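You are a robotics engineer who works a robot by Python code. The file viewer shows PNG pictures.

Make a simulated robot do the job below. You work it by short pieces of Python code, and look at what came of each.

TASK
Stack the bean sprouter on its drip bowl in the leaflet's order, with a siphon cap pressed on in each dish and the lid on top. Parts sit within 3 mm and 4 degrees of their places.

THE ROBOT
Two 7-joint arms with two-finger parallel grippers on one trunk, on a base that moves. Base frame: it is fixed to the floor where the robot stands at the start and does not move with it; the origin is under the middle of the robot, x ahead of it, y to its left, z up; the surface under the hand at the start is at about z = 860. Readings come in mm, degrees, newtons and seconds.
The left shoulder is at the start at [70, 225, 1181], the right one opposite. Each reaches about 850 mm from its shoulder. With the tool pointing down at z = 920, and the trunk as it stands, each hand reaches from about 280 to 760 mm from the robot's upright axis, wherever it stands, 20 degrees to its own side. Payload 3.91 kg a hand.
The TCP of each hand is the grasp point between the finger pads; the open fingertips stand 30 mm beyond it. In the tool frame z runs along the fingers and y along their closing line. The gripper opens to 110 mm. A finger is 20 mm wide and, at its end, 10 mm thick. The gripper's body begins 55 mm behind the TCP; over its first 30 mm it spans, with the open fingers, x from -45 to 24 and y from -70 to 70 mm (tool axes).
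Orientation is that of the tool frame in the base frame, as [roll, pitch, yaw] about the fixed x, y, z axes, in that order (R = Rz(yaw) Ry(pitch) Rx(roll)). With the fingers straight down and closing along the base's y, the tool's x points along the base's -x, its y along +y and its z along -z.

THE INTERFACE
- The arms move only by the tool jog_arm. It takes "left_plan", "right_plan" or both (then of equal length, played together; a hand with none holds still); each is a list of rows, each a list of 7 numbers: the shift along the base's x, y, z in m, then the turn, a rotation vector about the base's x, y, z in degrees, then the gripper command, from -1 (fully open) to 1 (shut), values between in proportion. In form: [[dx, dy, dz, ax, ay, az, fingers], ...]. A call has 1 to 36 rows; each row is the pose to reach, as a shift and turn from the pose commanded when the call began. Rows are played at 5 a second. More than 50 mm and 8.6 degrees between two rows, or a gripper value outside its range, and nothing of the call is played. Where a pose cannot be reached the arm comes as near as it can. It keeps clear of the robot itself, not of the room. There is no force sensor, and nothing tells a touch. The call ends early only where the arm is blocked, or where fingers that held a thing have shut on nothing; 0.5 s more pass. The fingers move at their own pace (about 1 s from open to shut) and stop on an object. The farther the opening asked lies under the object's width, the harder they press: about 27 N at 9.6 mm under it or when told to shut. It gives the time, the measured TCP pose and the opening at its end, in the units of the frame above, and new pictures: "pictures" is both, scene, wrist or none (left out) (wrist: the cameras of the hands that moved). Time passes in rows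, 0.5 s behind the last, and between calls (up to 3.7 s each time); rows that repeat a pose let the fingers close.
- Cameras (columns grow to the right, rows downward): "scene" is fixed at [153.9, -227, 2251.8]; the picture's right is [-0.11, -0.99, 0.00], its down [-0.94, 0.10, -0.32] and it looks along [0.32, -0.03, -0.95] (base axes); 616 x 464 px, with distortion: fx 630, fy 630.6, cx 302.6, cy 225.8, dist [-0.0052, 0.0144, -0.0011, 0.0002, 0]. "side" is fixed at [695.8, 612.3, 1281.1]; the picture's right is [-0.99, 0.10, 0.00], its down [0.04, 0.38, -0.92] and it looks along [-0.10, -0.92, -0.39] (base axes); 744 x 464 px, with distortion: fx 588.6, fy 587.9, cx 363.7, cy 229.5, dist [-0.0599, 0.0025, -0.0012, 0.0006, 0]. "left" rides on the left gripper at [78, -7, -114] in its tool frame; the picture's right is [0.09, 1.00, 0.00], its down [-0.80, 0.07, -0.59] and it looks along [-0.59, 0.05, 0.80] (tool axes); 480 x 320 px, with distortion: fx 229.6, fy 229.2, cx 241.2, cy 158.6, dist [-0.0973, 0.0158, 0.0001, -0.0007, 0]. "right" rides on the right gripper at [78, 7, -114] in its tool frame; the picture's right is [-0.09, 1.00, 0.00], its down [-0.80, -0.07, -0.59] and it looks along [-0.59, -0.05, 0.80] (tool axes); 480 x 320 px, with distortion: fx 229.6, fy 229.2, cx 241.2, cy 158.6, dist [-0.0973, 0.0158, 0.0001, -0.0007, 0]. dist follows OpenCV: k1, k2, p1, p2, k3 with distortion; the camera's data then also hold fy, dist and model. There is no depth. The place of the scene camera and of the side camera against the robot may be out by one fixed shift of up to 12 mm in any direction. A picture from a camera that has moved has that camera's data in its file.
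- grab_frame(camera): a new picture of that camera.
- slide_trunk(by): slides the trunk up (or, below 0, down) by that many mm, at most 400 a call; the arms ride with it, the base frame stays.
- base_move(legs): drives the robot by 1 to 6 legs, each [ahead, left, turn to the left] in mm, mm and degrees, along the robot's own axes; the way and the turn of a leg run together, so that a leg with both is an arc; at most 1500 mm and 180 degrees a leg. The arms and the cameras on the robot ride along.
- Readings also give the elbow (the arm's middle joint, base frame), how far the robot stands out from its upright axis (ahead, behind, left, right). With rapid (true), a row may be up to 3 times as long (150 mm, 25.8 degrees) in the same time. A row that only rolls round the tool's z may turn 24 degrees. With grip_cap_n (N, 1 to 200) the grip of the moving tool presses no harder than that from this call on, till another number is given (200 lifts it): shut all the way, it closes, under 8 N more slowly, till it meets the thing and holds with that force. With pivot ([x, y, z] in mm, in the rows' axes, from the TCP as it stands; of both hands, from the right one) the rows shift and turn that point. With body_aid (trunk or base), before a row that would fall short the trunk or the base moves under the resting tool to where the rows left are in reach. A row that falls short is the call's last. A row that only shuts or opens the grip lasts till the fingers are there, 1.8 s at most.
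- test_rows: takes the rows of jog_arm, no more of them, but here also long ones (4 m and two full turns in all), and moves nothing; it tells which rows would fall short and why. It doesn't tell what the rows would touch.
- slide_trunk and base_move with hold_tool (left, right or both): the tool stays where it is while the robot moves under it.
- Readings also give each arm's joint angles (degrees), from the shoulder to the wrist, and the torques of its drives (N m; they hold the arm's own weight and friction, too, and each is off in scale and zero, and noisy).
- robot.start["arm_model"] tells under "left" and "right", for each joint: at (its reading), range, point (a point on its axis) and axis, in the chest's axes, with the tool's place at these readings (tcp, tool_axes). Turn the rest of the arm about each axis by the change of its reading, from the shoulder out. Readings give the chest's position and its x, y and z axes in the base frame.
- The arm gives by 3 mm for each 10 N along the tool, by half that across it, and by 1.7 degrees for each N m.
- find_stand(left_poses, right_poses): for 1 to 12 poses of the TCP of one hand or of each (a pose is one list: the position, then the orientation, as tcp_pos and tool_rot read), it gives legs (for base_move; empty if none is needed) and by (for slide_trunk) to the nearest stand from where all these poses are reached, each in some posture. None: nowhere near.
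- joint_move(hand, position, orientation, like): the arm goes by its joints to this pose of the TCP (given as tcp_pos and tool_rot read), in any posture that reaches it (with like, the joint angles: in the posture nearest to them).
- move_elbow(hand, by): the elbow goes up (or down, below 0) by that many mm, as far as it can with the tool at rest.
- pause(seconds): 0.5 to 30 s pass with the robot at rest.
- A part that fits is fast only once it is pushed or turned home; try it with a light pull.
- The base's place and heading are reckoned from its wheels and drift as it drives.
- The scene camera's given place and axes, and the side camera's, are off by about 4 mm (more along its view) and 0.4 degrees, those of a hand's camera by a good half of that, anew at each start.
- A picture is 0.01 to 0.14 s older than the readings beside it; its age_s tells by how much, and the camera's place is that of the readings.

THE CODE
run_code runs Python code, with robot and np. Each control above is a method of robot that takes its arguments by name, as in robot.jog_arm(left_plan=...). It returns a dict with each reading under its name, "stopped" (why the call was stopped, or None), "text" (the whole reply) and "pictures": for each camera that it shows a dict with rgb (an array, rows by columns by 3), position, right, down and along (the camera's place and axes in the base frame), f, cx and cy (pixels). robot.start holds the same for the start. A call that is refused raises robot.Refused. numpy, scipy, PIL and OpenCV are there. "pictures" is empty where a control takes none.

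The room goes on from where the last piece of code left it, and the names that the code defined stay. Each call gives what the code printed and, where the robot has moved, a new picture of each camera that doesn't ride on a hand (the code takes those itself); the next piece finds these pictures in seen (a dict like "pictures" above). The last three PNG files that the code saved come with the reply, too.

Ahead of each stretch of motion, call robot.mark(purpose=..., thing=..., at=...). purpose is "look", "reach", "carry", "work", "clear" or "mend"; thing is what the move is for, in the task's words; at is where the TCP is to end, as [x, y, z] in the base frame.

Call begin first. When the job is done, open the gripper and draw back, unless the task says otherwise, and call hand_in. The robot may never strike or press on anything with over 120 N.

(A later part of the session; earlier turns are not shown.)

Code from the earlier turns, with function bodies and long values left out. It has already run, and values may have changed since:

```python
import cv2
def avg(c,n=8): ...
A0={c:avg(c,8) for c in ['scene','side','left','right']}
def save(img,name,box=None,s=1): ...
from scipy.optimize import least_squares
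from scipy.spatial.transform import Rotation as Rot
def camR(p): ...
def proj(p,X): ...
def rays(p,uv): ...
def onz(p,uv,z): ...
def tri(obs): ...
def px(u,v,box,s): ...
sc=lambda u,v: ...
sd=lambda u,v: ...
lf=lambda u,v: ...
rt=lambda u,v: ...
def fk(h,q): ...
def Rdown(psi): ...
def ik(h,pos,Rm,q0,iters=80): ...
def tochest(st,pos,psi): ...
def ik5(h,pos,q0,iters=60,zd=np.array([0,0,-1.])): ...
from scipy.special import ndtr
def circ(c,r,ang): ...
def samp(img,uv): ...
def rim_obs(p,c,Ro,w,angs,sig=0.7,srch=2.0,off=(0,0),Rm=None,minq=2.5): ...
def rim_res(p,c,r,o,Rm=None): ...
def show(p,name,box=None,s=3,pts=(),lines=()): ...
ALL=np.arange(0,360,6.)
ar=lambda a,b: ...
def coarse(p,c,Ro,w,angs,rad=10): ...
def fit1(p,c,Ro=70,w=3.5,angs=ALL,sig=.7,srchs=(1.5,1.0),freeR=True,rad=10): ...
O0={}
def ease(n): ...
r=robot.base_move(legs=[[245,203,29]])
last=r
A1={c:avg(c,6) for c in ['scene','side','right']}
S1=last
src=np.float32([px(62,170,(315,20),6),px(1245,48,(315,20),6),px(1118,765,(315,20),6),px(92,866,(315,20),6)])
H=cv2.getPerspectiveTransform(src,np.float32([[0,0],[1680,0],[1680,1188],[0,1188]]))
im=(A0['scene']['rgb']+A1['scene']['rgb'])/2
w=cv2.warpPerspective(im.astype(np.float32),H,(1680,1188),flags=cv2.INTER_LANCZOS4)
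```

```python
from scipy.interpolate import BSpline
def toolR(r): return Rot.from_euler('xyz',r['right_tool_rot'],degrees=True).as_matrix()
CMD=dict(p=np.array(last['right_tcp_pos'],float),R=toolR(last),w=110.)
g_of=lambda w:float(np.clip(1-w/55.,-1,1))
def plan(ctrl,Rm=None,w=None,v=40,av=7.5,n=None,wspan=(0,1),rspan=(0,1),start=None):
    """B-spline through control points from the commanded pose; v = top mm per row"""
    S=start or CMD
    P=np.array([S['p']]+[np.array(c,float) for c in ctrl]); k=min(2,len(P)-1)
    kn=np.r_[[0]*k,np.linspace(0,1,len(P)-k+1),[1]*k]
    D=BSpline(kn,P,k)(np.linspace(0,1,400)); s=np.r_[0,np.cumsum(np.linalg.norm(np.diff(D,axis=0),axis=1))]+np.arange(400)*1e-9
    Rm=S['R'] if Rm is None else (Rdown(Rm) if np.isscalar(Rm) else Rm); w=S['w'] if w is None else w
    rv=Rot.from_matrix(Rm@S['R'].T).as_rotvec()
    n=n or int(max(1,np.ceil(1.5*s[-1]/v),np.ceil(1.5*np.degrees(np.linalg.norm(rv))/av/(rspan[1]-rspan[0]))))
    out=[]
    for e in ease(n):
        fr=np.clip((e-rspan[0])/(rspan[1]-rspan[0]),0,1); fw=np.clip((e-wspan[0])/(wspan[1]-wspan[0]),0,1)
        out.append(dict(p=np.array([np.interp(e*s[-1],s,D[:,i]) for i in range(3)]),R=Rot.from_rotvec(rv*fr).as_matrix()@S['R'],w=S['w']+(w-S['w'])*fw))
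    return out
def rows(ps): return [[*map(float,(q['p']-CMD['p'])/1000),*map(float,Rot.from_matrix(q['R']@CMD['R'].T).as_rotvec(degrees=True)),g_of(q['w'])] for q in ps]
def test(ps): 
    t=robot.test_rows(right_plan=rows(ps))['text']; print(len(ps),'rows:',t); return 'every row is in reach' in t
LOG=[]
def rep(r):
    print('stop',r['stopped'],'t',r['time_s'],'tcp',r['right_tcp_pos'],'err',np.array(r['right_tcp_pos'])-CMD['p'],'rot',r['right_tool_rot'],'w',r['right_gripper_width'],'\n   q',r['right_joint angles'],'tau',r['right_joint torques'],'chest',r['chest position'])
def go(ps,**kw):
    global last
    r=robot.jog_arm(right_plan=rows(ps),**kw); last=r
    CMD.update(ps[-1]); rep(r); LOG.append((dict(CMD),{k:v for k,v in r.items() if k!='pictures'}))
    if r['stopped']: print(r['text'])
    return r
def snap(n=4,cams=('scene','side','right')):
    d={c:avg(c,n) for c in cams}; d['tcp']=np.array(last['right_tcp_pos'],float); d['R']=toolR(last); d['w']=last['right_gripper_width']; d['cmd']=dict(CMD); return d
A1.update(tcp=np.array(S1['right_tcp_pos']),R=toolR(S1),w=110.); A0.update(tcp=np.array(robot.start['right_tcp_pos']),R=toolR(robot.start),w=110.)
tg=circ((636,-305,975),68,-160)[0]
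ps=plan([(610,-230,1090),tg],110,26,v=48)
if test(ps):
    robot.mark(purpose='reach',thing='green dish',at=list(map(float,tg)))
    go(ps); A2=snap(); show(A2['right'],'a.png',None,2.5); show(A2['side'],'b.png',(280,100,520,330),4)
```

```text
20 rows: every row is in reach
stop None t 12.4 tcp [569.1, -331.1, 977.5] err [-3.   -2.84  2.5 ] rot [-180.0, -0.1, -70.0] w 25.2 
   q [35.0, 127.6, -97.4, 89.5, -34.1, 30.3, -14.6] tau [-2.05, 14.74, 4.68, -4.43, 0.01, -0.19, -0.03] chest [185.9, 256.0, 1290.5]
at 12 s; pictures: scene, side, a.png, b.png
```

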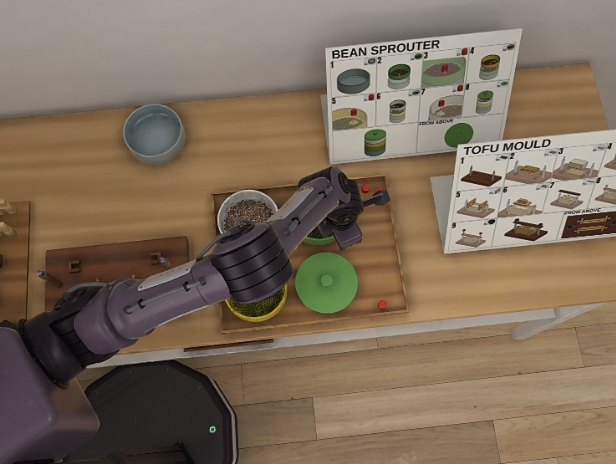

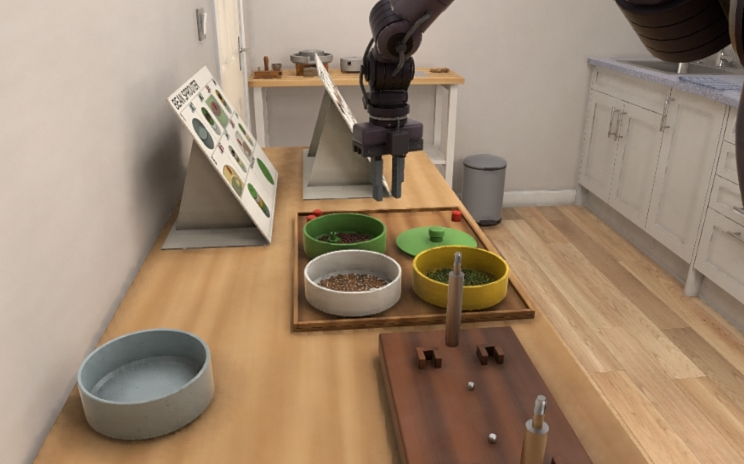

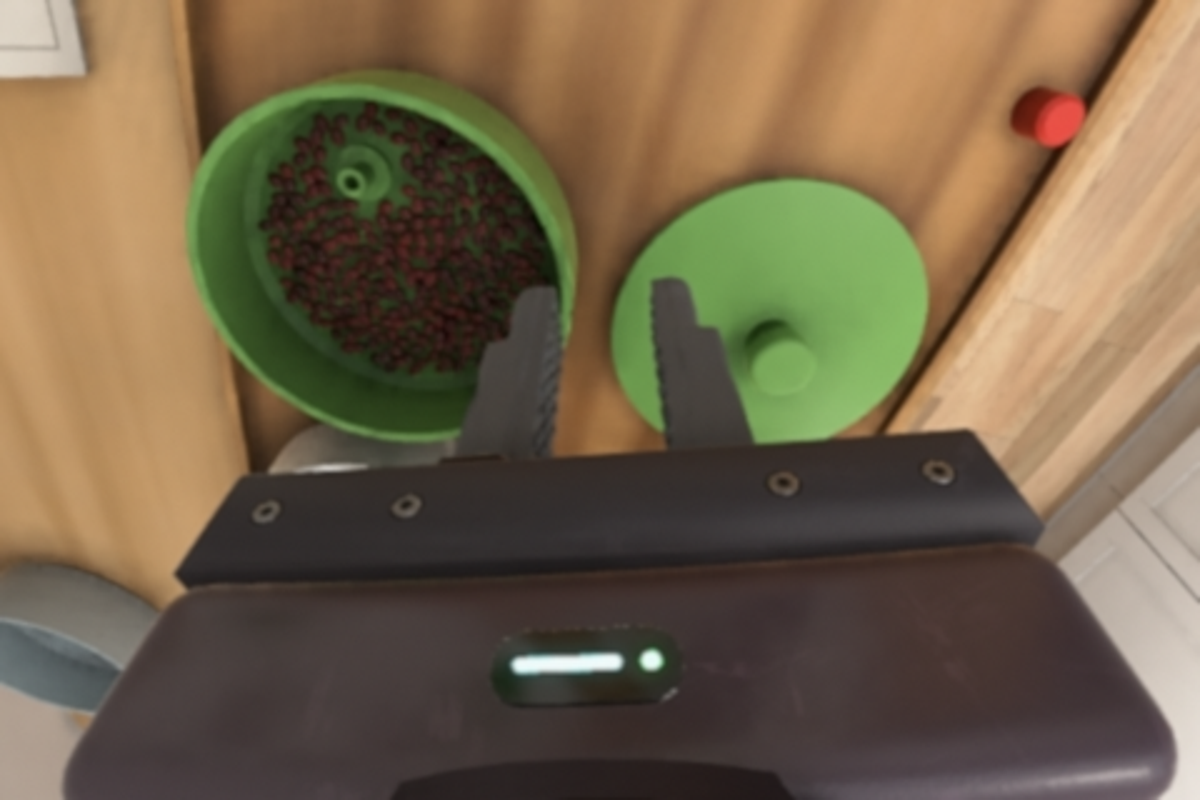

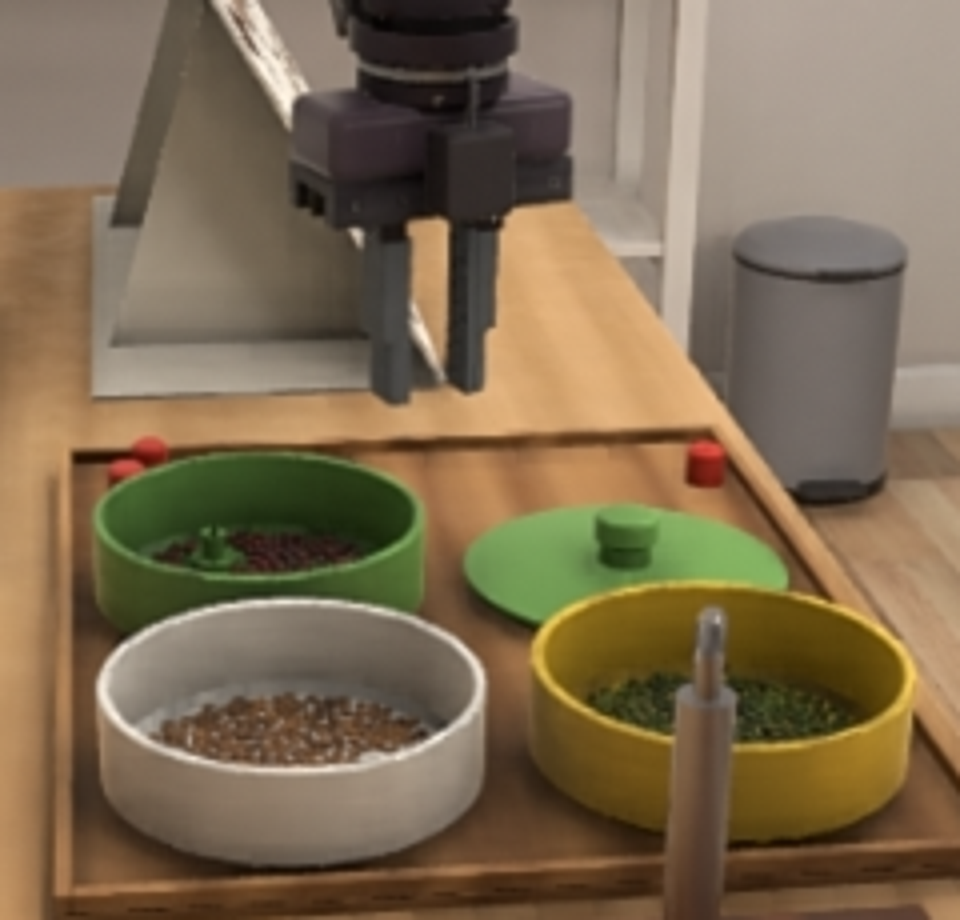

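```python
print(last['text'])
for A in (A0,A1,A2):
    p=A['right']; print(A['R'].T@(p['position']-A['tcp']), (camR(p)@A['R']).round(4).tolist())
for z in (904,908,912):
    c,Ro,o,r=fit1(A2['right'],(636,-305,z),angs=ar(-160,120),sig=1.0,srchs=(3,2,1.2)); print('green',c,Ro,len(o),np.median(np.abs(r)))
show(A2['right'],'a.png',(60,10,300,200),5,o[:,1:3])
for z in (904,908,912):
    c,Ro,o,r=fit1(A1['right'],(878,60,z),angs=ar(130,390),sig=1.0,srchs=(3,2,1.2)); print('bowl',c,Ro,len(o),np.median(np.abs(r)))
def fingers(A,w=None):
    w=A['w'] if w is None else w; L=[]
    for s in(-1,1):
        a,b=s*w/2,s*(w/2+10)
        L.append([(10,a,30),(10,b,30),(-10,b,30),(-10,a,30),(10,a,30)])
        for x in(10,-10):
            L.append([(x,a,30),(x,a,-30)]); L.append([(x,b,30),(x,b,5)])
    return [np.array(l)@A['R'].T+A['tcp'] for l in L]
show(A1['right'],'b.png',(70,60,400,200),4,o[:,1:3],[proj(A1['right'],l) for l in fingers(A1)])
show(A2['right'],'c.png',(170,90,320,200),8,[],[proj(A2['right'],l) for l in fingers(A2)])
```

```text
time_s: 12.4
left_tcp_pos: [463.8, 539.6, 1277.0]
left_tool_rot: [179.9, -0.1, -150.6]
left_gripper_width: 110.0
left_joint angles: [155.4, 27.9, -118.1, 112.3, -76.2, 54.3, 166.5]
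left_joint torques: [9.34, 1.01, 3.45, -7.35, -0.21, -0.12, 0.07]
left_elbow: [179.9, 654.2, 1537.3]
right_tcp_pos: [569.1, -331.1, 977.5]
right_tool_rot: [-180.0, -0.1, -70.0]
right_gripper_width: 25.2
right_joint angles: [35.0, 127.6, -97.4, 89.5, -34.1, 30.3, -14.6]
right_joint torques: [-2.05, 14.74, 4.68, -4.43, 0.01, -0.19, -0.03]
right_elbow: [392.9, -169.5, 1424.9]
right joints allow a turn about the tool's z of: [210.0, -220.0]
trunk travel left (down, up): [-786.0, 154.0]
robot x, y, heading: [183.2, 255.2, 29.4]
stands out: [431.0, 265.0, 420.0, 804.0]
chest position: [185.9, 256.0, 1290.5]
chest axes: [[0.8714, 0.4905, -0.0017], [-0.4905, 0.8714, 0.0021], [0.0025, -0.001, 1.0]]
[  78.3     8.9  -112.98] [[-0.089, 0.996, 0.0008], [-0.8002, -0.071, -0.5956], [-0.5931, -0.0536, 0.8033]]
[  78.61    7.31 -115.35] [[-0.0887, 0.9961, 0.0014], [-0.8007, -0.0705, -0.5949], [-0.5925, -0.0538, 0.8038]]
[  76.      6.63 -114.17] [[-0.09, 0.9959, -0.0002], [-0.8015, -0.0726, -0.5936], [-0.5912, -0.0533, 0.8047]]
green [ 645.2  -292.86  904.  ] 72.25865804522942 41 0.19667735501673433
green [ 641.86 -292.45  908.  ] 73.70513064655984 25 0.3849586225977952
green [ 640.81 -293.14  912.  ] 73.7297116176094 27 0.44131965471832824
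bowl [887.02  76.62 904.  ] 70.67387178889453 39 0.12815797215890287
bowl [884.18  77.91 908.  ] 69.93586643023531 39 0.11007952502902266
bowl [881.34  79.22 912.  ] 69.20929254603973 39 0.10851620283232544
at 12 s; pictures: a.png, b.png, c.png
```

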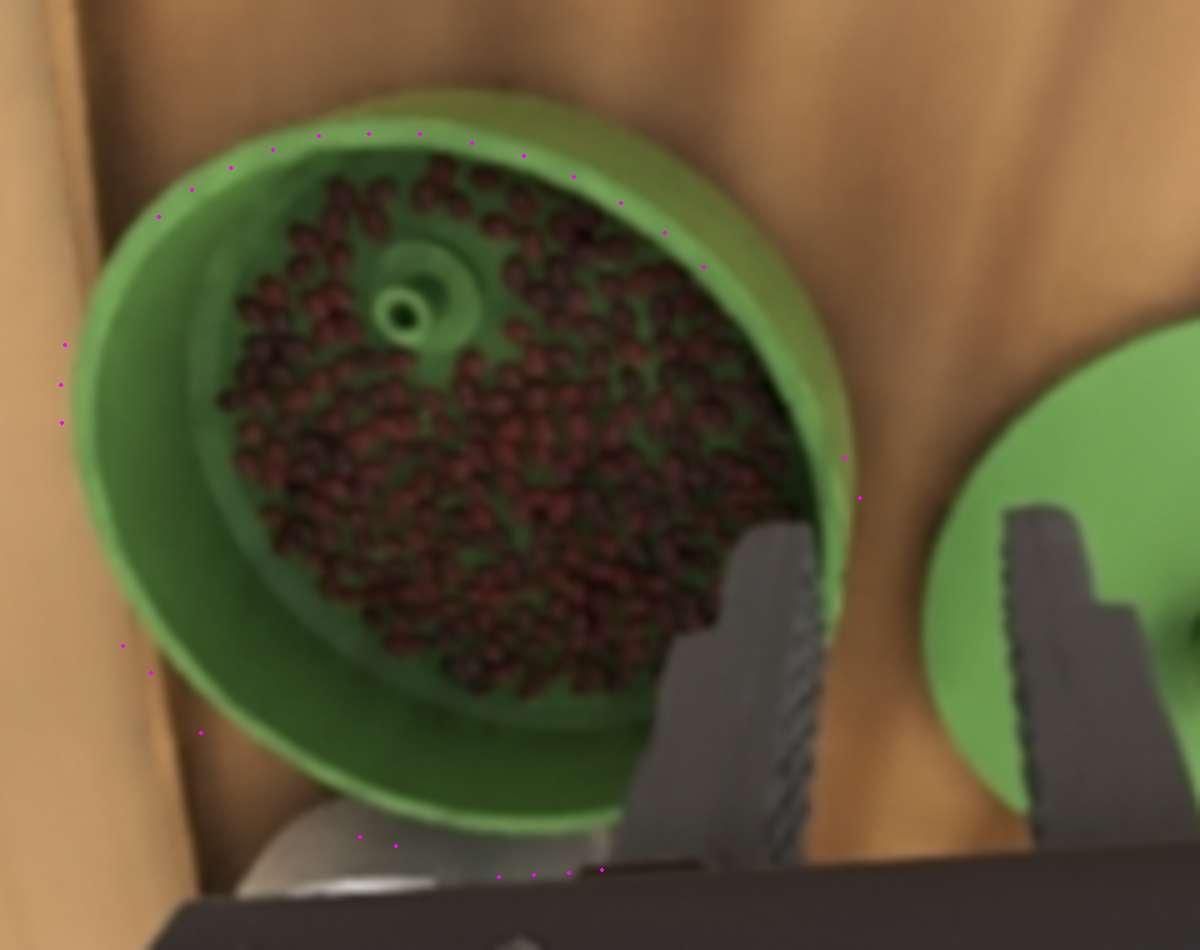

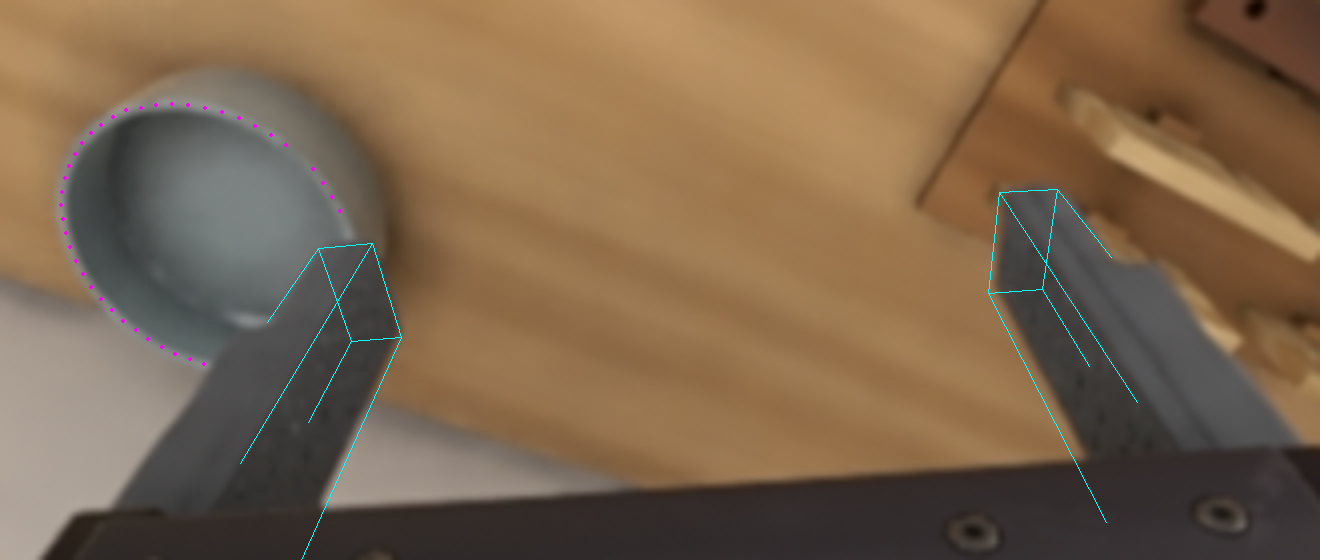

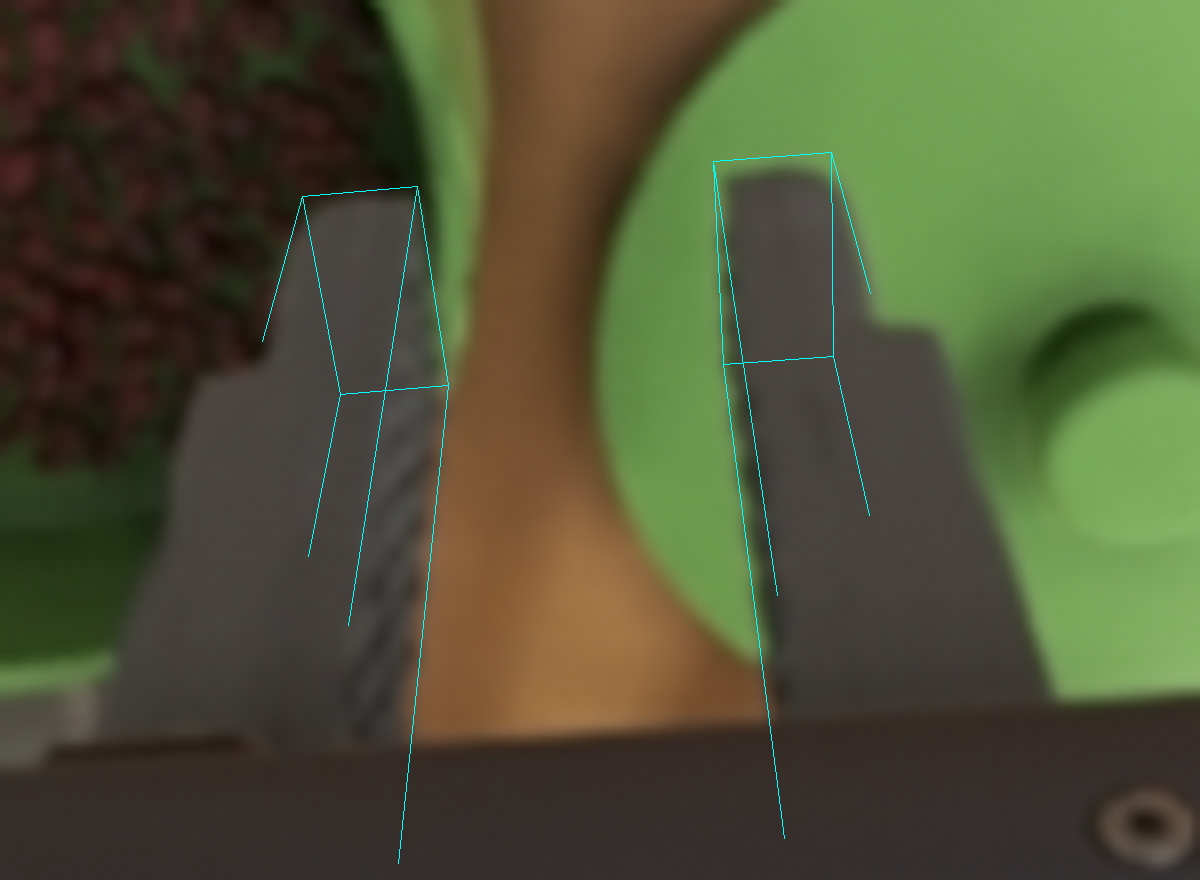

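```python
HC0=dict(A2['right']); HC0.pop('rgb')
Rm_=np.mean([camR(A['right'])@A['R'] for A in (A0,A1,A2)],0)
HC0.update(position=np.array([78,7,-114.]),right=Rm_[0],down=Rm_[1],along=Rm_[2])
def adj(p,x):
    q=dict(p); R=camR(p)@Rot.from_rotvec(np.radians(x[3:6])).as_matrix().T
    q.update(position=p['position']+x[:3],right=R[0],down=R[1],along=R[2]); return q
def line_obs(p,img,a,b,n=8,srch=3,sig=1.0,minq=3):
    out=[]; a=np.array(a,float); b=np.array(b,float)
    for f in np.linspace(0,1,n):
        X=a+(b-a)*f; m=proj(p,X)[0]; t=proj(p,X+(b-a)*.01)[0]-m; t/=np.linalg.norm(t); nn=np.array([t[1],-t[0]])
        L=2.2*sig+.7; s=np.arange(-L-srch,L+srch+1e-6,.1)
        prof=samp(img,m+np.array([-.7,0,.7])[:,None,None]*t+s[None,:,None]*nn).mean(0)
        N=int(2*L/.1); x=(np.arange(N)-(N-1)/2)*.1; B=ndtr(x/sig); B-=B.mean(); B/=np.linalg.norm(B)
        W=np.lib.stride_tricks.sliding_window_view(prof,N,0); W=W-W.mean(2,keepdims=True)
        ex=((W@B)**2).sum(1); scv=ex/((W**2).sum((1,2))-ex+N*18); k=scv.argmax()
        if k in(0,len(scv)-1) or scv[k]<minq: continue
        out.append((f,*(m+(s[k]+(N-1)/2*.1)*nn)))
    return np.array(out).reshape(-1,3)
def line_res(p,a,b,o):
    a=np.array(a,float); b=np.array(b,float)
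    X=a+(b-a)*o[:,:1]; m=proj(p,X); t=proj(p,X+(b-a)*.01)-m; t/=np.linalg.norm(t,axis=1,keepdims=True)
    return (o[:,1]-m[:,0])*t[:,1]-(o[:,2]-m[:,1])*t[:,0]
def fedges(w,e=0):
    L=[]
    for s in(-1,1):
        L+=[((-10,s*(w/2+e),26),(-10,s*(w/2+e),2)),((7,s*(w/2+e),30),(-7,s*(w/2+e),30)),((10-e,s*(w/2+2.5),30-e),(10-e,s*(w/2+6),30-e))]
    return L
FO=[];pts=[]
for A,w in((A0,110),(A1,110),(A2,25.3)):
    for i,(a,b) in enumerate(fedges(w)):
        o=line_obs(HC0,A['right']['rgb'],a,b,n=[8,6,3][i%3])
        if len(o): FO.append((w,i,o)); print(w,i,line_res(HC0,a,b,o))
def f(x):
    p=adj(HC0,x)
    return np.r_[np.concatenate([line_res(p,*fedges(w,x[6])[i],o) for w,i,o in FO])/.4,x[:3]/2.5,x[3:6]/.25,x[6]/.3]
r=least_squares(f,np.zeros(7),loss='soft_l1'); print(r.x,np.sqrt(np.diag(np.linalg.inv(r.jac.T@r.jac))))
HC=adj(HC0,r.x)
for w,i,o in FO: print(w,i,line_res(HC,*fedges(w,r.x[6])[i],o))
```

```text
110 0 [-0.85 -0.95 -1.05 -0.85 -0.65  1.15 -1.45 -1.05]
110 1 [1.05 0.95 0.85 0.65 0.65 0.65]
110 2 [-1.65 -1.85 -1.65]
110 3 [1.15 1.35 2.25 2.25 1.85 1.45 1.65 2.25]
110 4 [ 0.15  0.15  0.25  0.25  0.45 -2.55]
110 5 [1.35 1.35 1.35]
110 0 [-0.85 -0.85 -0.85 -0.95 -0.95 -0.95 -1.25 -1.05]
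110 1 [2.45 1.25 1.05 1.15 0.95 0.75]
110 2 [-1.15 -1.35 -1.55]
110 3 [1.55 1.55 1.45 1.55 1.55 1.55 1.45 1.55]
110 4 [-0.05  0.15  0.35  0.15  0.25  0.25]
110 5 [0.95 1.35 1.35]
25.3 0 [-0.65 -0.55 -0.35 -1.05 -0.55 -0.95 -1.05 -0.45]
25.3 1 [ 2.55  2.05  0.45  0.65 -0.05 -0.95]
25.3 2 [-1.65 -1.85 -1.85]
25.3 3 [1.05 0.75 1.25 0.75 1.05 1.05 0.85 1.15]
25.3 4 [1.45 0.75 0.75 0.75 0.55 0.65]
25.3 5 [0.85 1.05 1.25]
[-1.05 -0.01 -1.91  0.14  0.08 -0.04  0.4 ] [0.57 0.45 0.41 0.13 0.24 0.09 0.06]
110 0 [ 0.02 -0.06 -0.13  0.1   0.33  2.17 -0.4   0.03]
110 1 [ 0.08 -0.01 -0.09 -0.28 -0.27 -0.25]
110 2 [-0.08 -0.28 -0.07]
110 3 [-0.29 -0.11  0.77  0.75  0.33 -0.09  0.09  0.67]
110 4 [-0.06 -0.05  0.05  0.05  0.25 -2.74]
110 5 [0.   0.01 0.01]
110 0 [ 0.02  0.04  0.07  0.    0.03  0.07 -0.2   0.03]
110 1 [ 1.48  0.29  0.11  0.22  0.03 -0.15]
110 2 [0.42 0.22 0.03]
110 3 [ 0.11  0.09 -0.03  0.05  0.03  0.01 -0.11 -0.03]
110 4 [-0.26 -0.05  0.15 -0.05  0.05  0.06]
110 5 [-0.4   0.01  0.01]
25.3 0 [-0.21 -0.09  0.13 -0.55 -0.03 -0.4  -0.48  0.14]
25.3 1 [ 2.33  1.84  0.24  0.45 -0.25 -1.14]
25.3 2 [-0.14 -0.34 -0.33]
25.3 3 [ 0.01 -0.3   0.2  -0.31 -0.02 -0.02 -0.23  0.06]
25.3 4 [ 0.53 -0.16 -0.15 -0.14 -0.32 -0.21]
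25.3 5 [-0.6  -0.4  -0.19]
at 12 s; pictures: none, as the robot has not moved
```

```python
def wcam(A,hc=None,pose=None):
    hc=hc or HC; c=pose or A['cmd']; q=dict(hc); R=camR(hc)@c['R'].T
    q.update(position=c['p']+c['R']@hc['position'],right=R[0],down=R[1],along=R[2],rgb=A['right']['rgb']); return q
def circ_from_px(p,uv,r,z0):
    uv=np.array(uv,float); c0=onz(p,uv,z0).mean(0)
    return least_squares(lambda x:np.linalg.norm(onz(p,uv,x[2])-x,axis=1)-r,c0).x
def fitz(p,c,Ro=70,w=3.5,angs=ALL,sig=1.0,srchs=(2.5,1.5,1.2),zprior=None,minq=2.5):
    c=np.array(c,float)
    for sr in srchs:
        o=rim_obs(p,c,Ro,w,angs,sig,sr,minq=minq)
        r=least_squares(lambda x:np.r_[rim_res(p,x,Ro-w/2,o),0 if zprior is None else (x[2]-zprior)*100],c,loss='soft_l1',f_scale=.2); c=r.x
    return c,o,r.fun[:-1]
def fitr(p,c,Ro,w=0,angs=ALL,sig=1.0,srchs=(2,1.2),minq=2.5):
    c=np.array(c,float)
    for sr in srchs:
        o=rim_obs(p,c,Ro,w,angs,sig,sr,minq=minq)
        r=least_squares(lambda x:rim_res(p,[x[0],x[1],c[2]],x[2]-w/2,o),[c[0],c[1],Ro],loss='soft_l1',f_scale=.2); c[:2]=r.x[:2]; Ro=r.x[2]
    return c,Ro,o,r.fun
p=wcam(A2)
c=circ_from_px(p,[px(u,v,(60,10),5) for u,v in[(420,134),(85,420),(200,680),(520,823),(835,600),(705,267)]],68.25,905); print(c)
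c,o,r=fitz(p,c,angs=ar(-150,105)); print('green',c,len(o),np.median(np.abs(r)),r); cg=c
pts=list(o[:,1:3])
for R_ in(70,66.5):
    c2,R2,o,r=fitr(p,c,R_,angs=ar(-130,10),srchs=(1.5,1)); print(c2,R2,len(o), 'vs fixed centre',np.median(np.linalg.norm(onz(p,o[:,1:3],c[2])-c,axis=1)))
for z in (875,880,885,890): print('tube',onz(p,px(402,316,(60,10),5),z)[0]-cg)
# outer wall bottom edge
for h in (36,38,40,42,44,46):
    o=rim_obs(p,cg-[0,0,h],70,0,ar(-135,-70),1.0,2.5)
    print(h,len(o),np.median(rim_res(p,cg-[0,0,h],70,o)) if len(o) else '')
show(p,'a.png',(60,10,300,200),5,pts)
```

```text
[ 647.21 -293.58  904.06]
green [ 647.83 -293.24  903.71] 43 0.13421763823533453 [ 0.13  0.26  0.24 -0.18  0.15 -0.06 -0.17  0.02  0.02 -0.03  0.27 -0.13  0.07 -0.04 -0.16 -0.13  0.07 -0.45 -0.53 -0.45  0.07  0.48  0.27  0.
  0.09  0.08  0.37  0.28 -0.01  0.26  0.1   0.09 -0.21 -0.4  -0.03  0.09 -0.23 -0.04 -0.14 -0.14 -0.13 -0.12  0.05]
[ 647.38 -292.85  903.71] 70.8258238914087 24 vs fixed centre 70.37199953954013
[ 647.65 -293.25  903.71] 66.37311167355958 24 vs fixed centre 66.3337096093124
tube [ 21.41 -28.   -28.71]
tube [ 19.62 -29.89 -23.71]
tube [ 17.82 -31.78 -18.71]
tube [ 16.03 -33.68 -13.71]
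36 11 -0.049999999997017534
38 11 0.34999999997904496
40 9 0.8499999998526756
42 8 1.2499999996238267
44 10 1.3999999996520969
46 11 1.649999999996477
at 12 s; pictures: a.png
```

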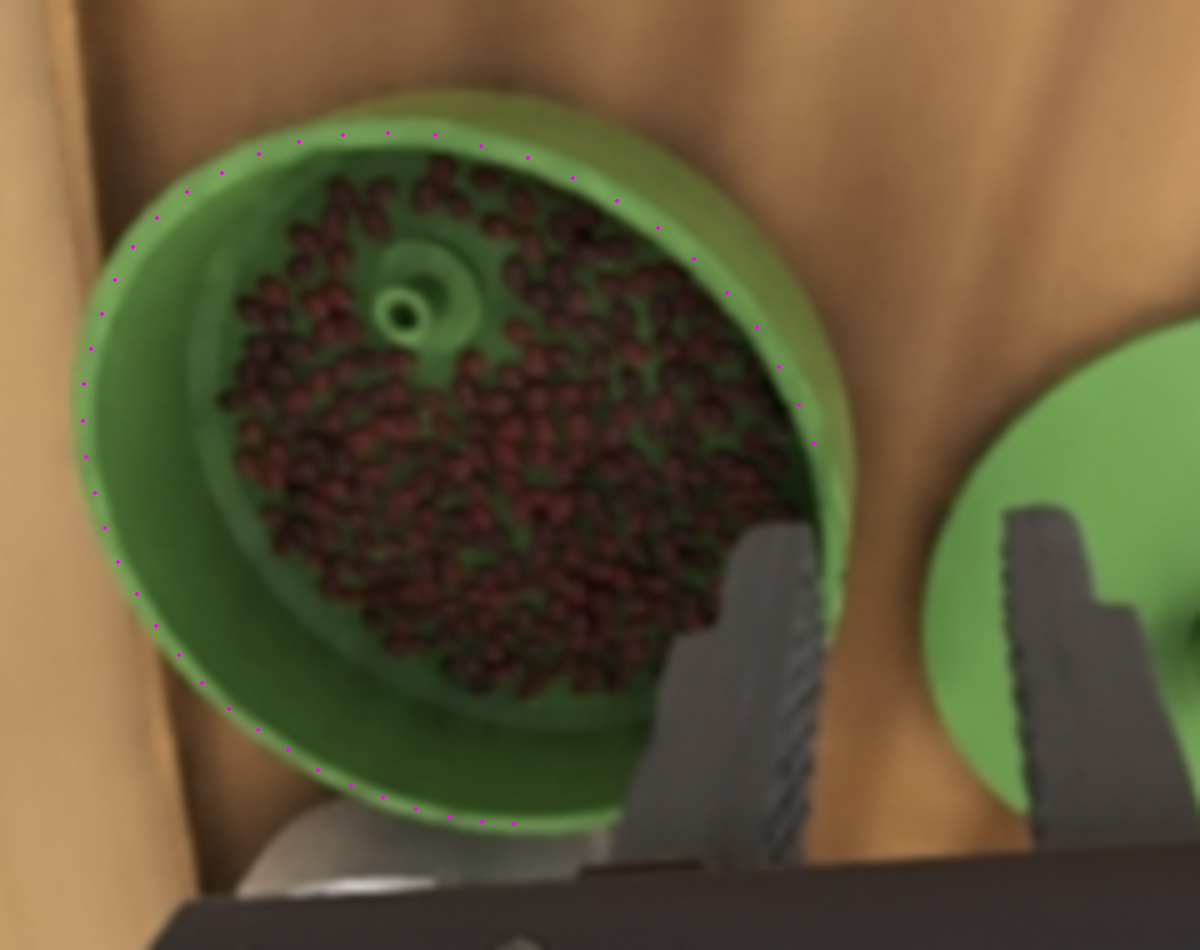

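```python
cg,o,r=fitz(p,cg,w=4,angs=ar(-150,105)); print(cg); O2g=o
tg=circ(cg+[0,0,6],67.6,-160)[0]
ps=plan([tg+[0,0,45],tg],v=25)
ps+=[dict(ps[-1],w=0)]
robot.mark(purpose='reach',thing='green dish',at=list(map(float,tg)))
go(ps); A3=snap(); p=wcam(A3)
c,o,r=fitz(p,cg,w=4,angs=ar(-140,100),srchs=(4,2,1.5)); print(c,c-cg,len(o),np.median(np.abs(r))); O3g=o
show(p,'a.png',None,2.5,o[:,1:3]); show(A3['side'],'b.png',(280,130,520,330),4)
```

```text
[ 647.4  -293.88  904.78]
stop None t 14.5 tcp [581.4, -319.7, 911.9] err [-2.47 -2.7   1.12] rot [179.9, 0.1, -70.0] w 2.3 
   q [38.0, 118.2, -103.4, 85.6, -29.0, 25.7, -11.1] tau [-1.35, 14.54, 4.03, -4.16, 0.01, -0.07, 0.0] chest [186.1, 255.9, 1290.5]
[ 647.05 -294.58  906.18] [-0.35 -0.7   1.4 ] 35 0.11090024902073099
at 15 s; pictures: scene, side, a.png, b.png
```

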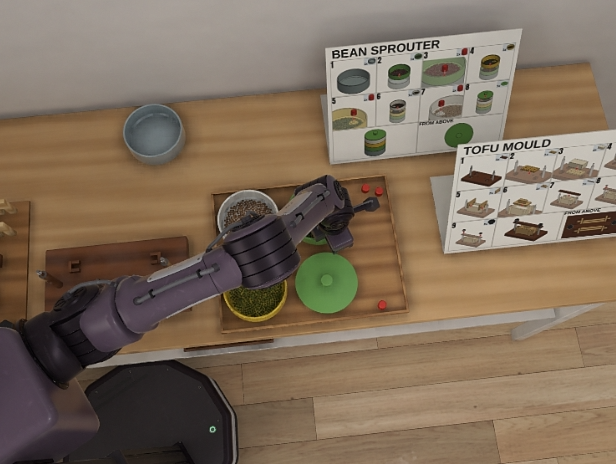

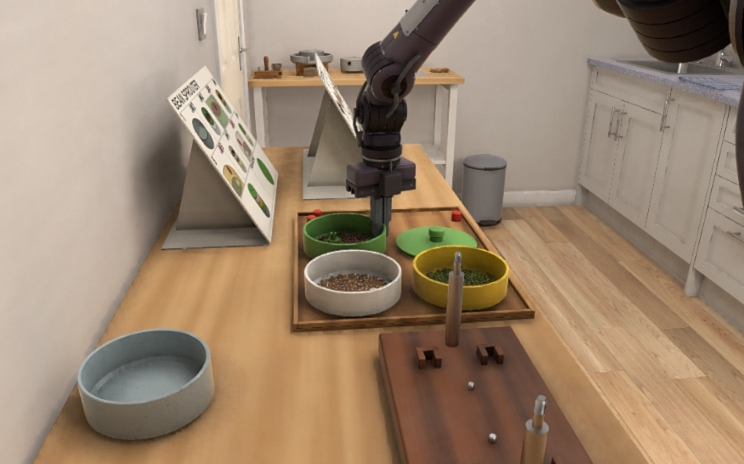

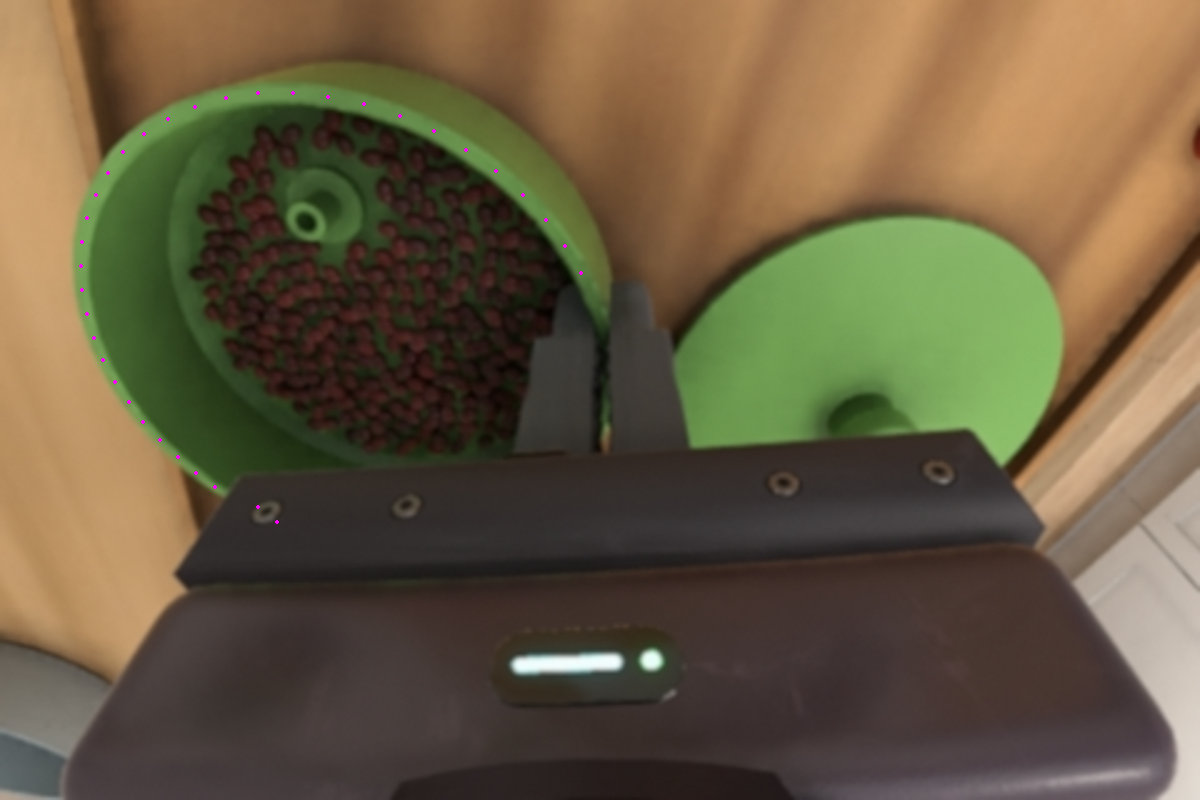

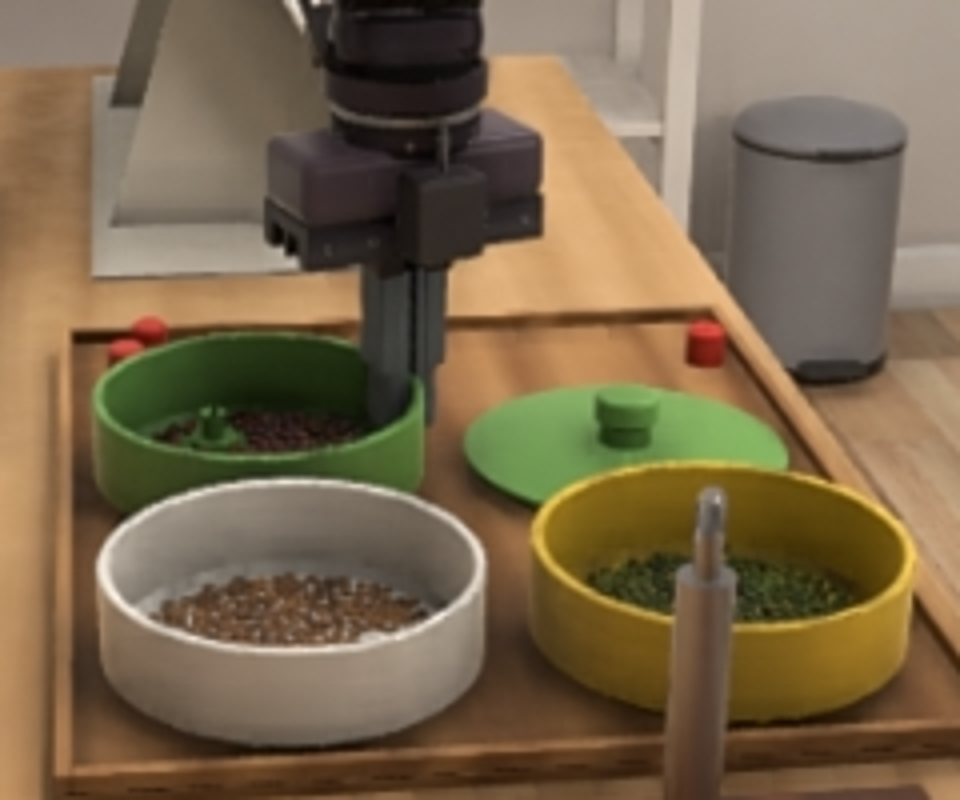

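```python
A1['cmd']=dict(p=A1['tcp'],R=A1['R'],w=110); A0['cmd']=dict(p=A0['tcp'],R=A0['R'],w=110)
cb,O1b,r=fitz(wcam(A1),(884,78,909),w=4,angs=ar(130,390)); print('bowl from hand',cb,len(O1b),np.median(np.abs(r)))
names=['bowl','white','green','yellow']
def unpack(x):
    C={'bowl':x[0:3],'white':np.r_[x[3:5],x[9]],'green':np.r_[x[5:7],x[9]],'yellow':np.r_[x[7:9],x[9]]}
    cams={'scene':adj(A0['scene'],x[10:16]+np.r_[x[34:37],0,0,0]),'side':adj(A0['side'],x[16:22]+np.r_[x[34:37],0,0,0]),'left':adj(A0['left'],x[22:28]),'right':adj(wcam(A0),x[28:34])}
    Rz=Rot.from_euler('z',x[39],degrees=True).as_matrix()
    for k,q in cams.items():
        q2=adj(q,np.r_[0,0,0,0,0,x[39]]); q2['position']=Rz@(q['position']-[183,255,0])+[183+x[37],255+x[38],0]; cams[k]=q2
    return C,cams
def f(x):
    C,cams=unpack(x)
    R=[rim_res(cams[k[0]],C[k[1]],68,o)/.3 for k,o in O0.items()]
    R+=[rim_res(adj(wcam(A1),x[40:46]),C['bowl'],68,O1b)/.3,rim_res(adj(wcam(A2),x[46:52]),C['green'],68,O2g)/.3]
    sg=np.r_[[4,4,6,.3,.3,.3],[4,6,4,.3,.3,.3],[2,2,2,.2,.2,.2],[1.2,1.2,1.2,.15,.15,.15],[7,7,7],[15,15,1],[1.5,1.5,1.5,.15,.15,.15],[1,1,1,.15,.15,.15]]
    return np.r_[np.concatenate(R),x[10:]/sg]
x0=np.r_[884,78,909,646,-135,647,-294,487,-136,906,np.zeros(42)]; x0[37:39]=10
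r=least_squares(f,x0,loss='soft_l1',max_nfev=60); C,CAM=unpack(r.x); print(C); print(r.x[10:]); print(np.sqrt(np.diag(np.linalg.inv(r.jac.T@r.jac)))[:10],np.median(np.abs(r.fun)))
def fcam(A,k): return dict(CAM[k],rgb=A[k]['rgb'])
p=fcam(A0,'side')
for n,hs in(('bowl',(46,48,50,52)),('white',(34,36,38,40)),):
  for h in hs:
    o=rim_obs(p,C[n]-[0,0,h],70,0,ar(60,150),.7,2.5)
    print(n,h,len(o),np.median(rim_res(p,C[n]-[0,0,h],70,o)) if len(o) else '')
sc=lambda u,v:(CAM['scene'],px(u,v,(205,170),6))
sd=lambda u,v:(CAM['side'],px(u,v,(280,190),5))
X,e=tri([sc(754,210),sd(267,212),(wcam(A2),px(402,316,(60,10),5)),(wcam(A3),px(305,221,(0,0),2.5))]); print('green tube',X-C['green'],e)
print('cap near',tri([sc(1063,806),sd(882,110),(wcam(A2),px(1059,120,(0,0),2.5))]))
print('cap far1',tri([sc(964,106),sd(158,135)]))
print('cap far2',tri([sc(1045,124),sd(187,108)]))
print('knob',tri([sc(731,659),sd(783,196),(wcam(A2),px(782,367,(0,0),2.5))]))
```

```text
bowl from hand [884.32  78.18 910.4 ] 40 0.12263351287575894
{'bowl': array([884.33,  78.24, 907.47]), 'white': array([ 642.97, -134.87,  906.84]), 'green': array([ 647.4 , -293.87,  906.84]), 'yellow': array([ 483.88, -138.82,  906.84])}
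[ 1.17  3.28 -3.76  0.01 -0.07 -0.21 -0.66 -3.48  3.44  0.06  0.02  0.28 -1.26  0.68  0.16  0.1  -0.13 -0.29  0.34 -0.34 -1.34  0.06 -0.01  0.09
  1.47  4.3   4.28 -2.99  2.58  1.3   0.21 -0.12 -1.07  0.1   0.13 -0.   -0.08  0.04  1.98 -0.01 -0.04  0.  ]
[1.55 1.27 1.36 0.99 1.01 1.09 1.   0.99 1.43 1.34] 0.3336265059744099
bowl 46 15 0.5899999999988744
bowl 48 15 2.0899999998792627
bowl 50 15 -0.20999999999893904
bowl 52 15 1.2899999999932417
white 34 15 -1.2099999999709177
white 36 15 0.08999999998590194
white 38 15 1.1899999999847797
white 40 12 2.339999999952407
green tube [ 18.56 -31.5  -21.01] [array([0.1, 0.3]), array([-0.,  0.]), array([-0.7, -0.2]), array([-0.4,  0.3])]
cap near (array([ 426.82, -414.68,  882.23]), [array([-0.1, -0.3]), array([-0.1,  0.5]), array([ 1.8, -0. ])])
cap far1 (array([ 704.38, -411.7 ,  882.13]), [array([ 0. , -0.2]), array([0.2, 0.1])])
cap far2 (array([ 693.85, -442.27,  881.31]), [array([-0. ,  0.1]), array([-0.1, -0. ])])
knob (array([ 488.67, -298.21,  897.21]), [array([ 0. , -0.2]), array([-0.2,  0.3]), array([0.7, 0.3])])
at 15 s; pictures: none, as the robot has not moved
```

```python
held=CMD['R'].T@(np.array([647.05,-294.58,906.2])-CMD['p']); print(held)
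Rn=Rdown(94.5); tg=C['bowl']+[0,0,36+16]-Rn@held
p0=CMD['p']
ps=plan([p0+[0,0,70],p0+[0,0,95],tg+[-30,-60,50],tg+[0,0,25],tg],Rn,v=45)
if test(ps):
    robot.mark(purpose='carry',thing='green dish onto the drip bowl',at=list(map(float,tg-[0,0,16])))
    go(ps); A4=snap(); show(A4['right'],'a.png',None,2.5); show(A4['side'],'b.png',(50,200,300,450),4)
```

```text
[  0.54 -67.04   4.58]
19 rows: every row is in reach
stop None t 19.2 tcp [816.3, 71.7, 963.1] err [-1.16 -1.82 -0.95] rot [179.8, 0.4, -85.7] w 2.3 
   q [-51.3, 120.0, 20.9, 89.6, -55.4, 18.6, 49.0] tau [12.12, 8.02, 7.81, -3.31, -0.11, -0.11, 0.0] chest [186.5, 258.8, 1290.6]
at 19 s; pictures: scene, side, a.png, b.png
```

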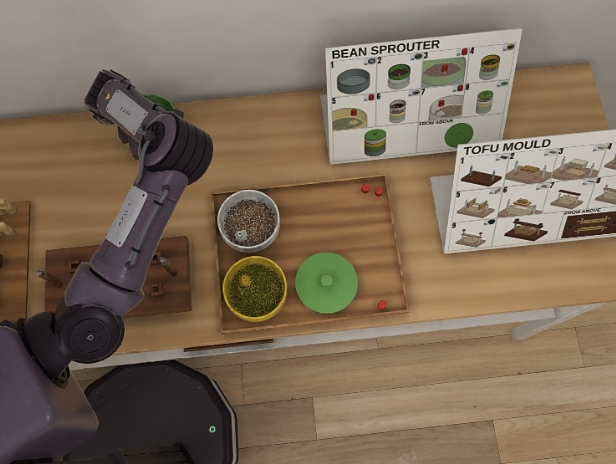

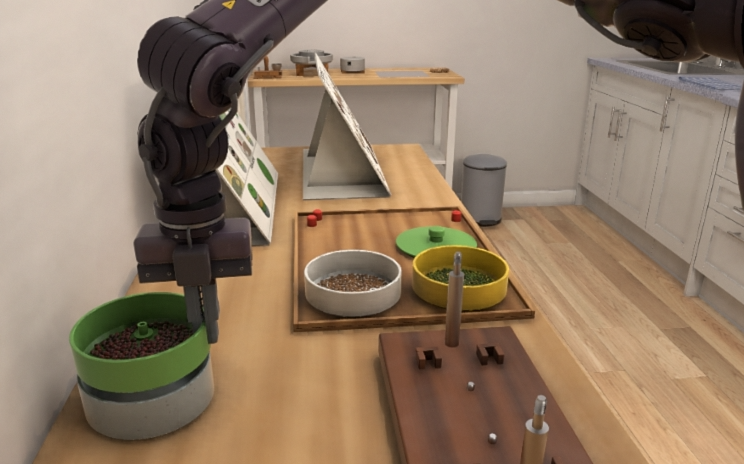

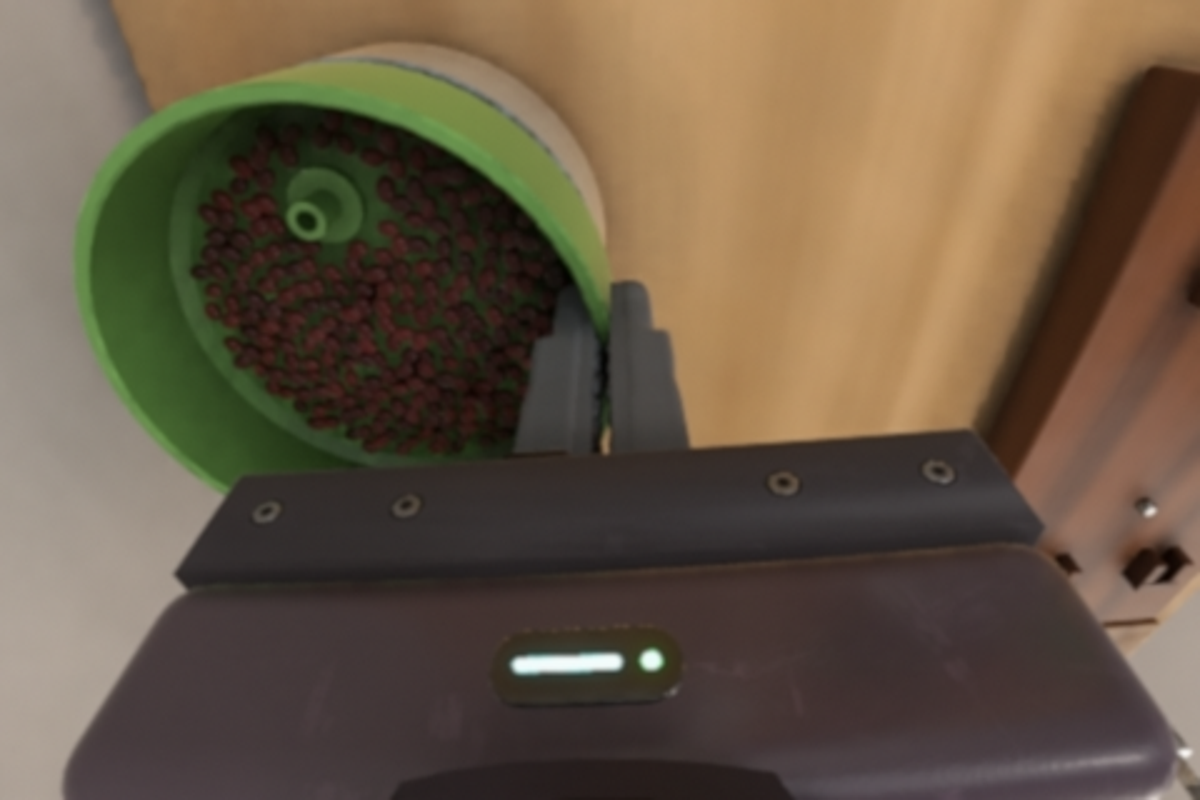

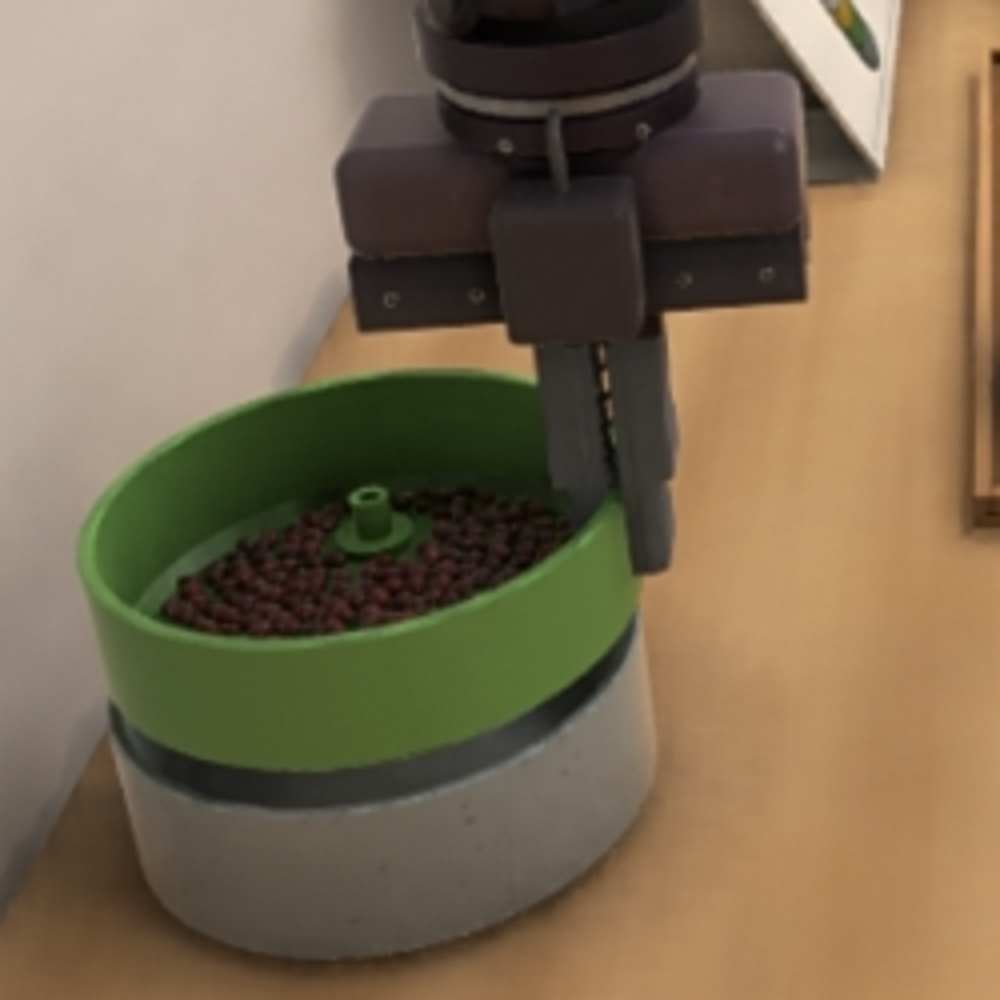

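```python
def multi(obs,c0,r=68,pr=None):
    f=lambda x:np.concatenate([rim_res(p,x,r,o) for p,o in obs])
    s=least_squares(f,c0,loss='soft_l1',f_scale=.2); return s.x,np.median(np.abs(s.fun))
ps_=fcam(A0,'side'); cb_s,ob_s,r=fitz(ps_,C['bowl'],w=4,sig=.7,srchs=(1.5,1)); print('bowl side only',cb_s)
pc_=fcam(A0,'scene'); ob_c=rim_obs(pc_,C['bowl'],70,4,ALL,.7,1); CB,_=multi([(ps_,ob_s),(pc_,ob_c)],C['bowl']); print('bowl both',CB)
p=fcam(A4,'side'); c0=CMD['p']+CMD['R']@held
c,Ro,o,r=fit1(p,c0,w=4,angs=ar(-110,160),freeR=False,rad=6); print(c)
c,o,r=fitz(p,c,w=4,angs=ar(-110,160),sig=.7,srchs=(1.5,1)); print('dish side',c,c-cb_s,len(o),np.median(np.abs(r)))
p2=fcam(A4,'scene'); o2=rim_obs(p2,c,70,4,np.arange(-50,12,3.),.7,1.5); c2,m=multi([(p,o),(p2,o2)],c); print('both',c2,c2-CB,len(o2),m)
show(p,'a.png',(50,270,240,450),5,o[:,1:3]); show(p2,'b.png',(120,80,200,140),10,o2[:,1:3])
ph=wcam(A4); bb=CB-[0,0,45.2]
o3=rim_obs(ph,bb,70,0,np.arange(-165,-75,4.),1,3)
for dz in(-2,0,2):
    s=least_squares(lambda x:rim_res(ph,np.r_[x,bb[2]+dz],70,o3),bb[:2],loss='soft_l1',f_scale=.2); print('bowl in cmd frame',dz,s.x,len(o3),np.median(np.abs(s.fun)))
c4,o4,r=fitz(ph,c0,w=4,angs=ar(-155,50)); print('dish in cmd',c4,c4-c0)
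show(ph,'c.png',(20,0,280,210),4,np.r_[o3[:,1:3],o4[:,1:3]],[proj(ph,circ(CB,70,ar(-170,-70)))])
```

```text
bowl side only [884.24  78.27 907.58]
bowl both [884.24  78.25 907.57]
[880.86  80.78 959.47]
dish side [882.85  76.72 956.79] [-1.39 -1.55 49.2 ] 45 0.07091059769091713
both [882.54  77.47 957.27] [-1.7  -0.78 49.7 ] 21 0.13051772793374583
bowl in cmd frame -2 [888.62  78.29] 14 0.09916725382093192
bowl in cmd frame 0 [888.14  78.18] 14 0.08650617312276127
bowl in cmd frame 2 [887.66  78.06] 14 0.07002510446927529
dish in cmd [884.73  78.08 958.75] [ 0.4  -0.17 -0.72]
at 19 s; pictures: a.png, b.png, c.png
```

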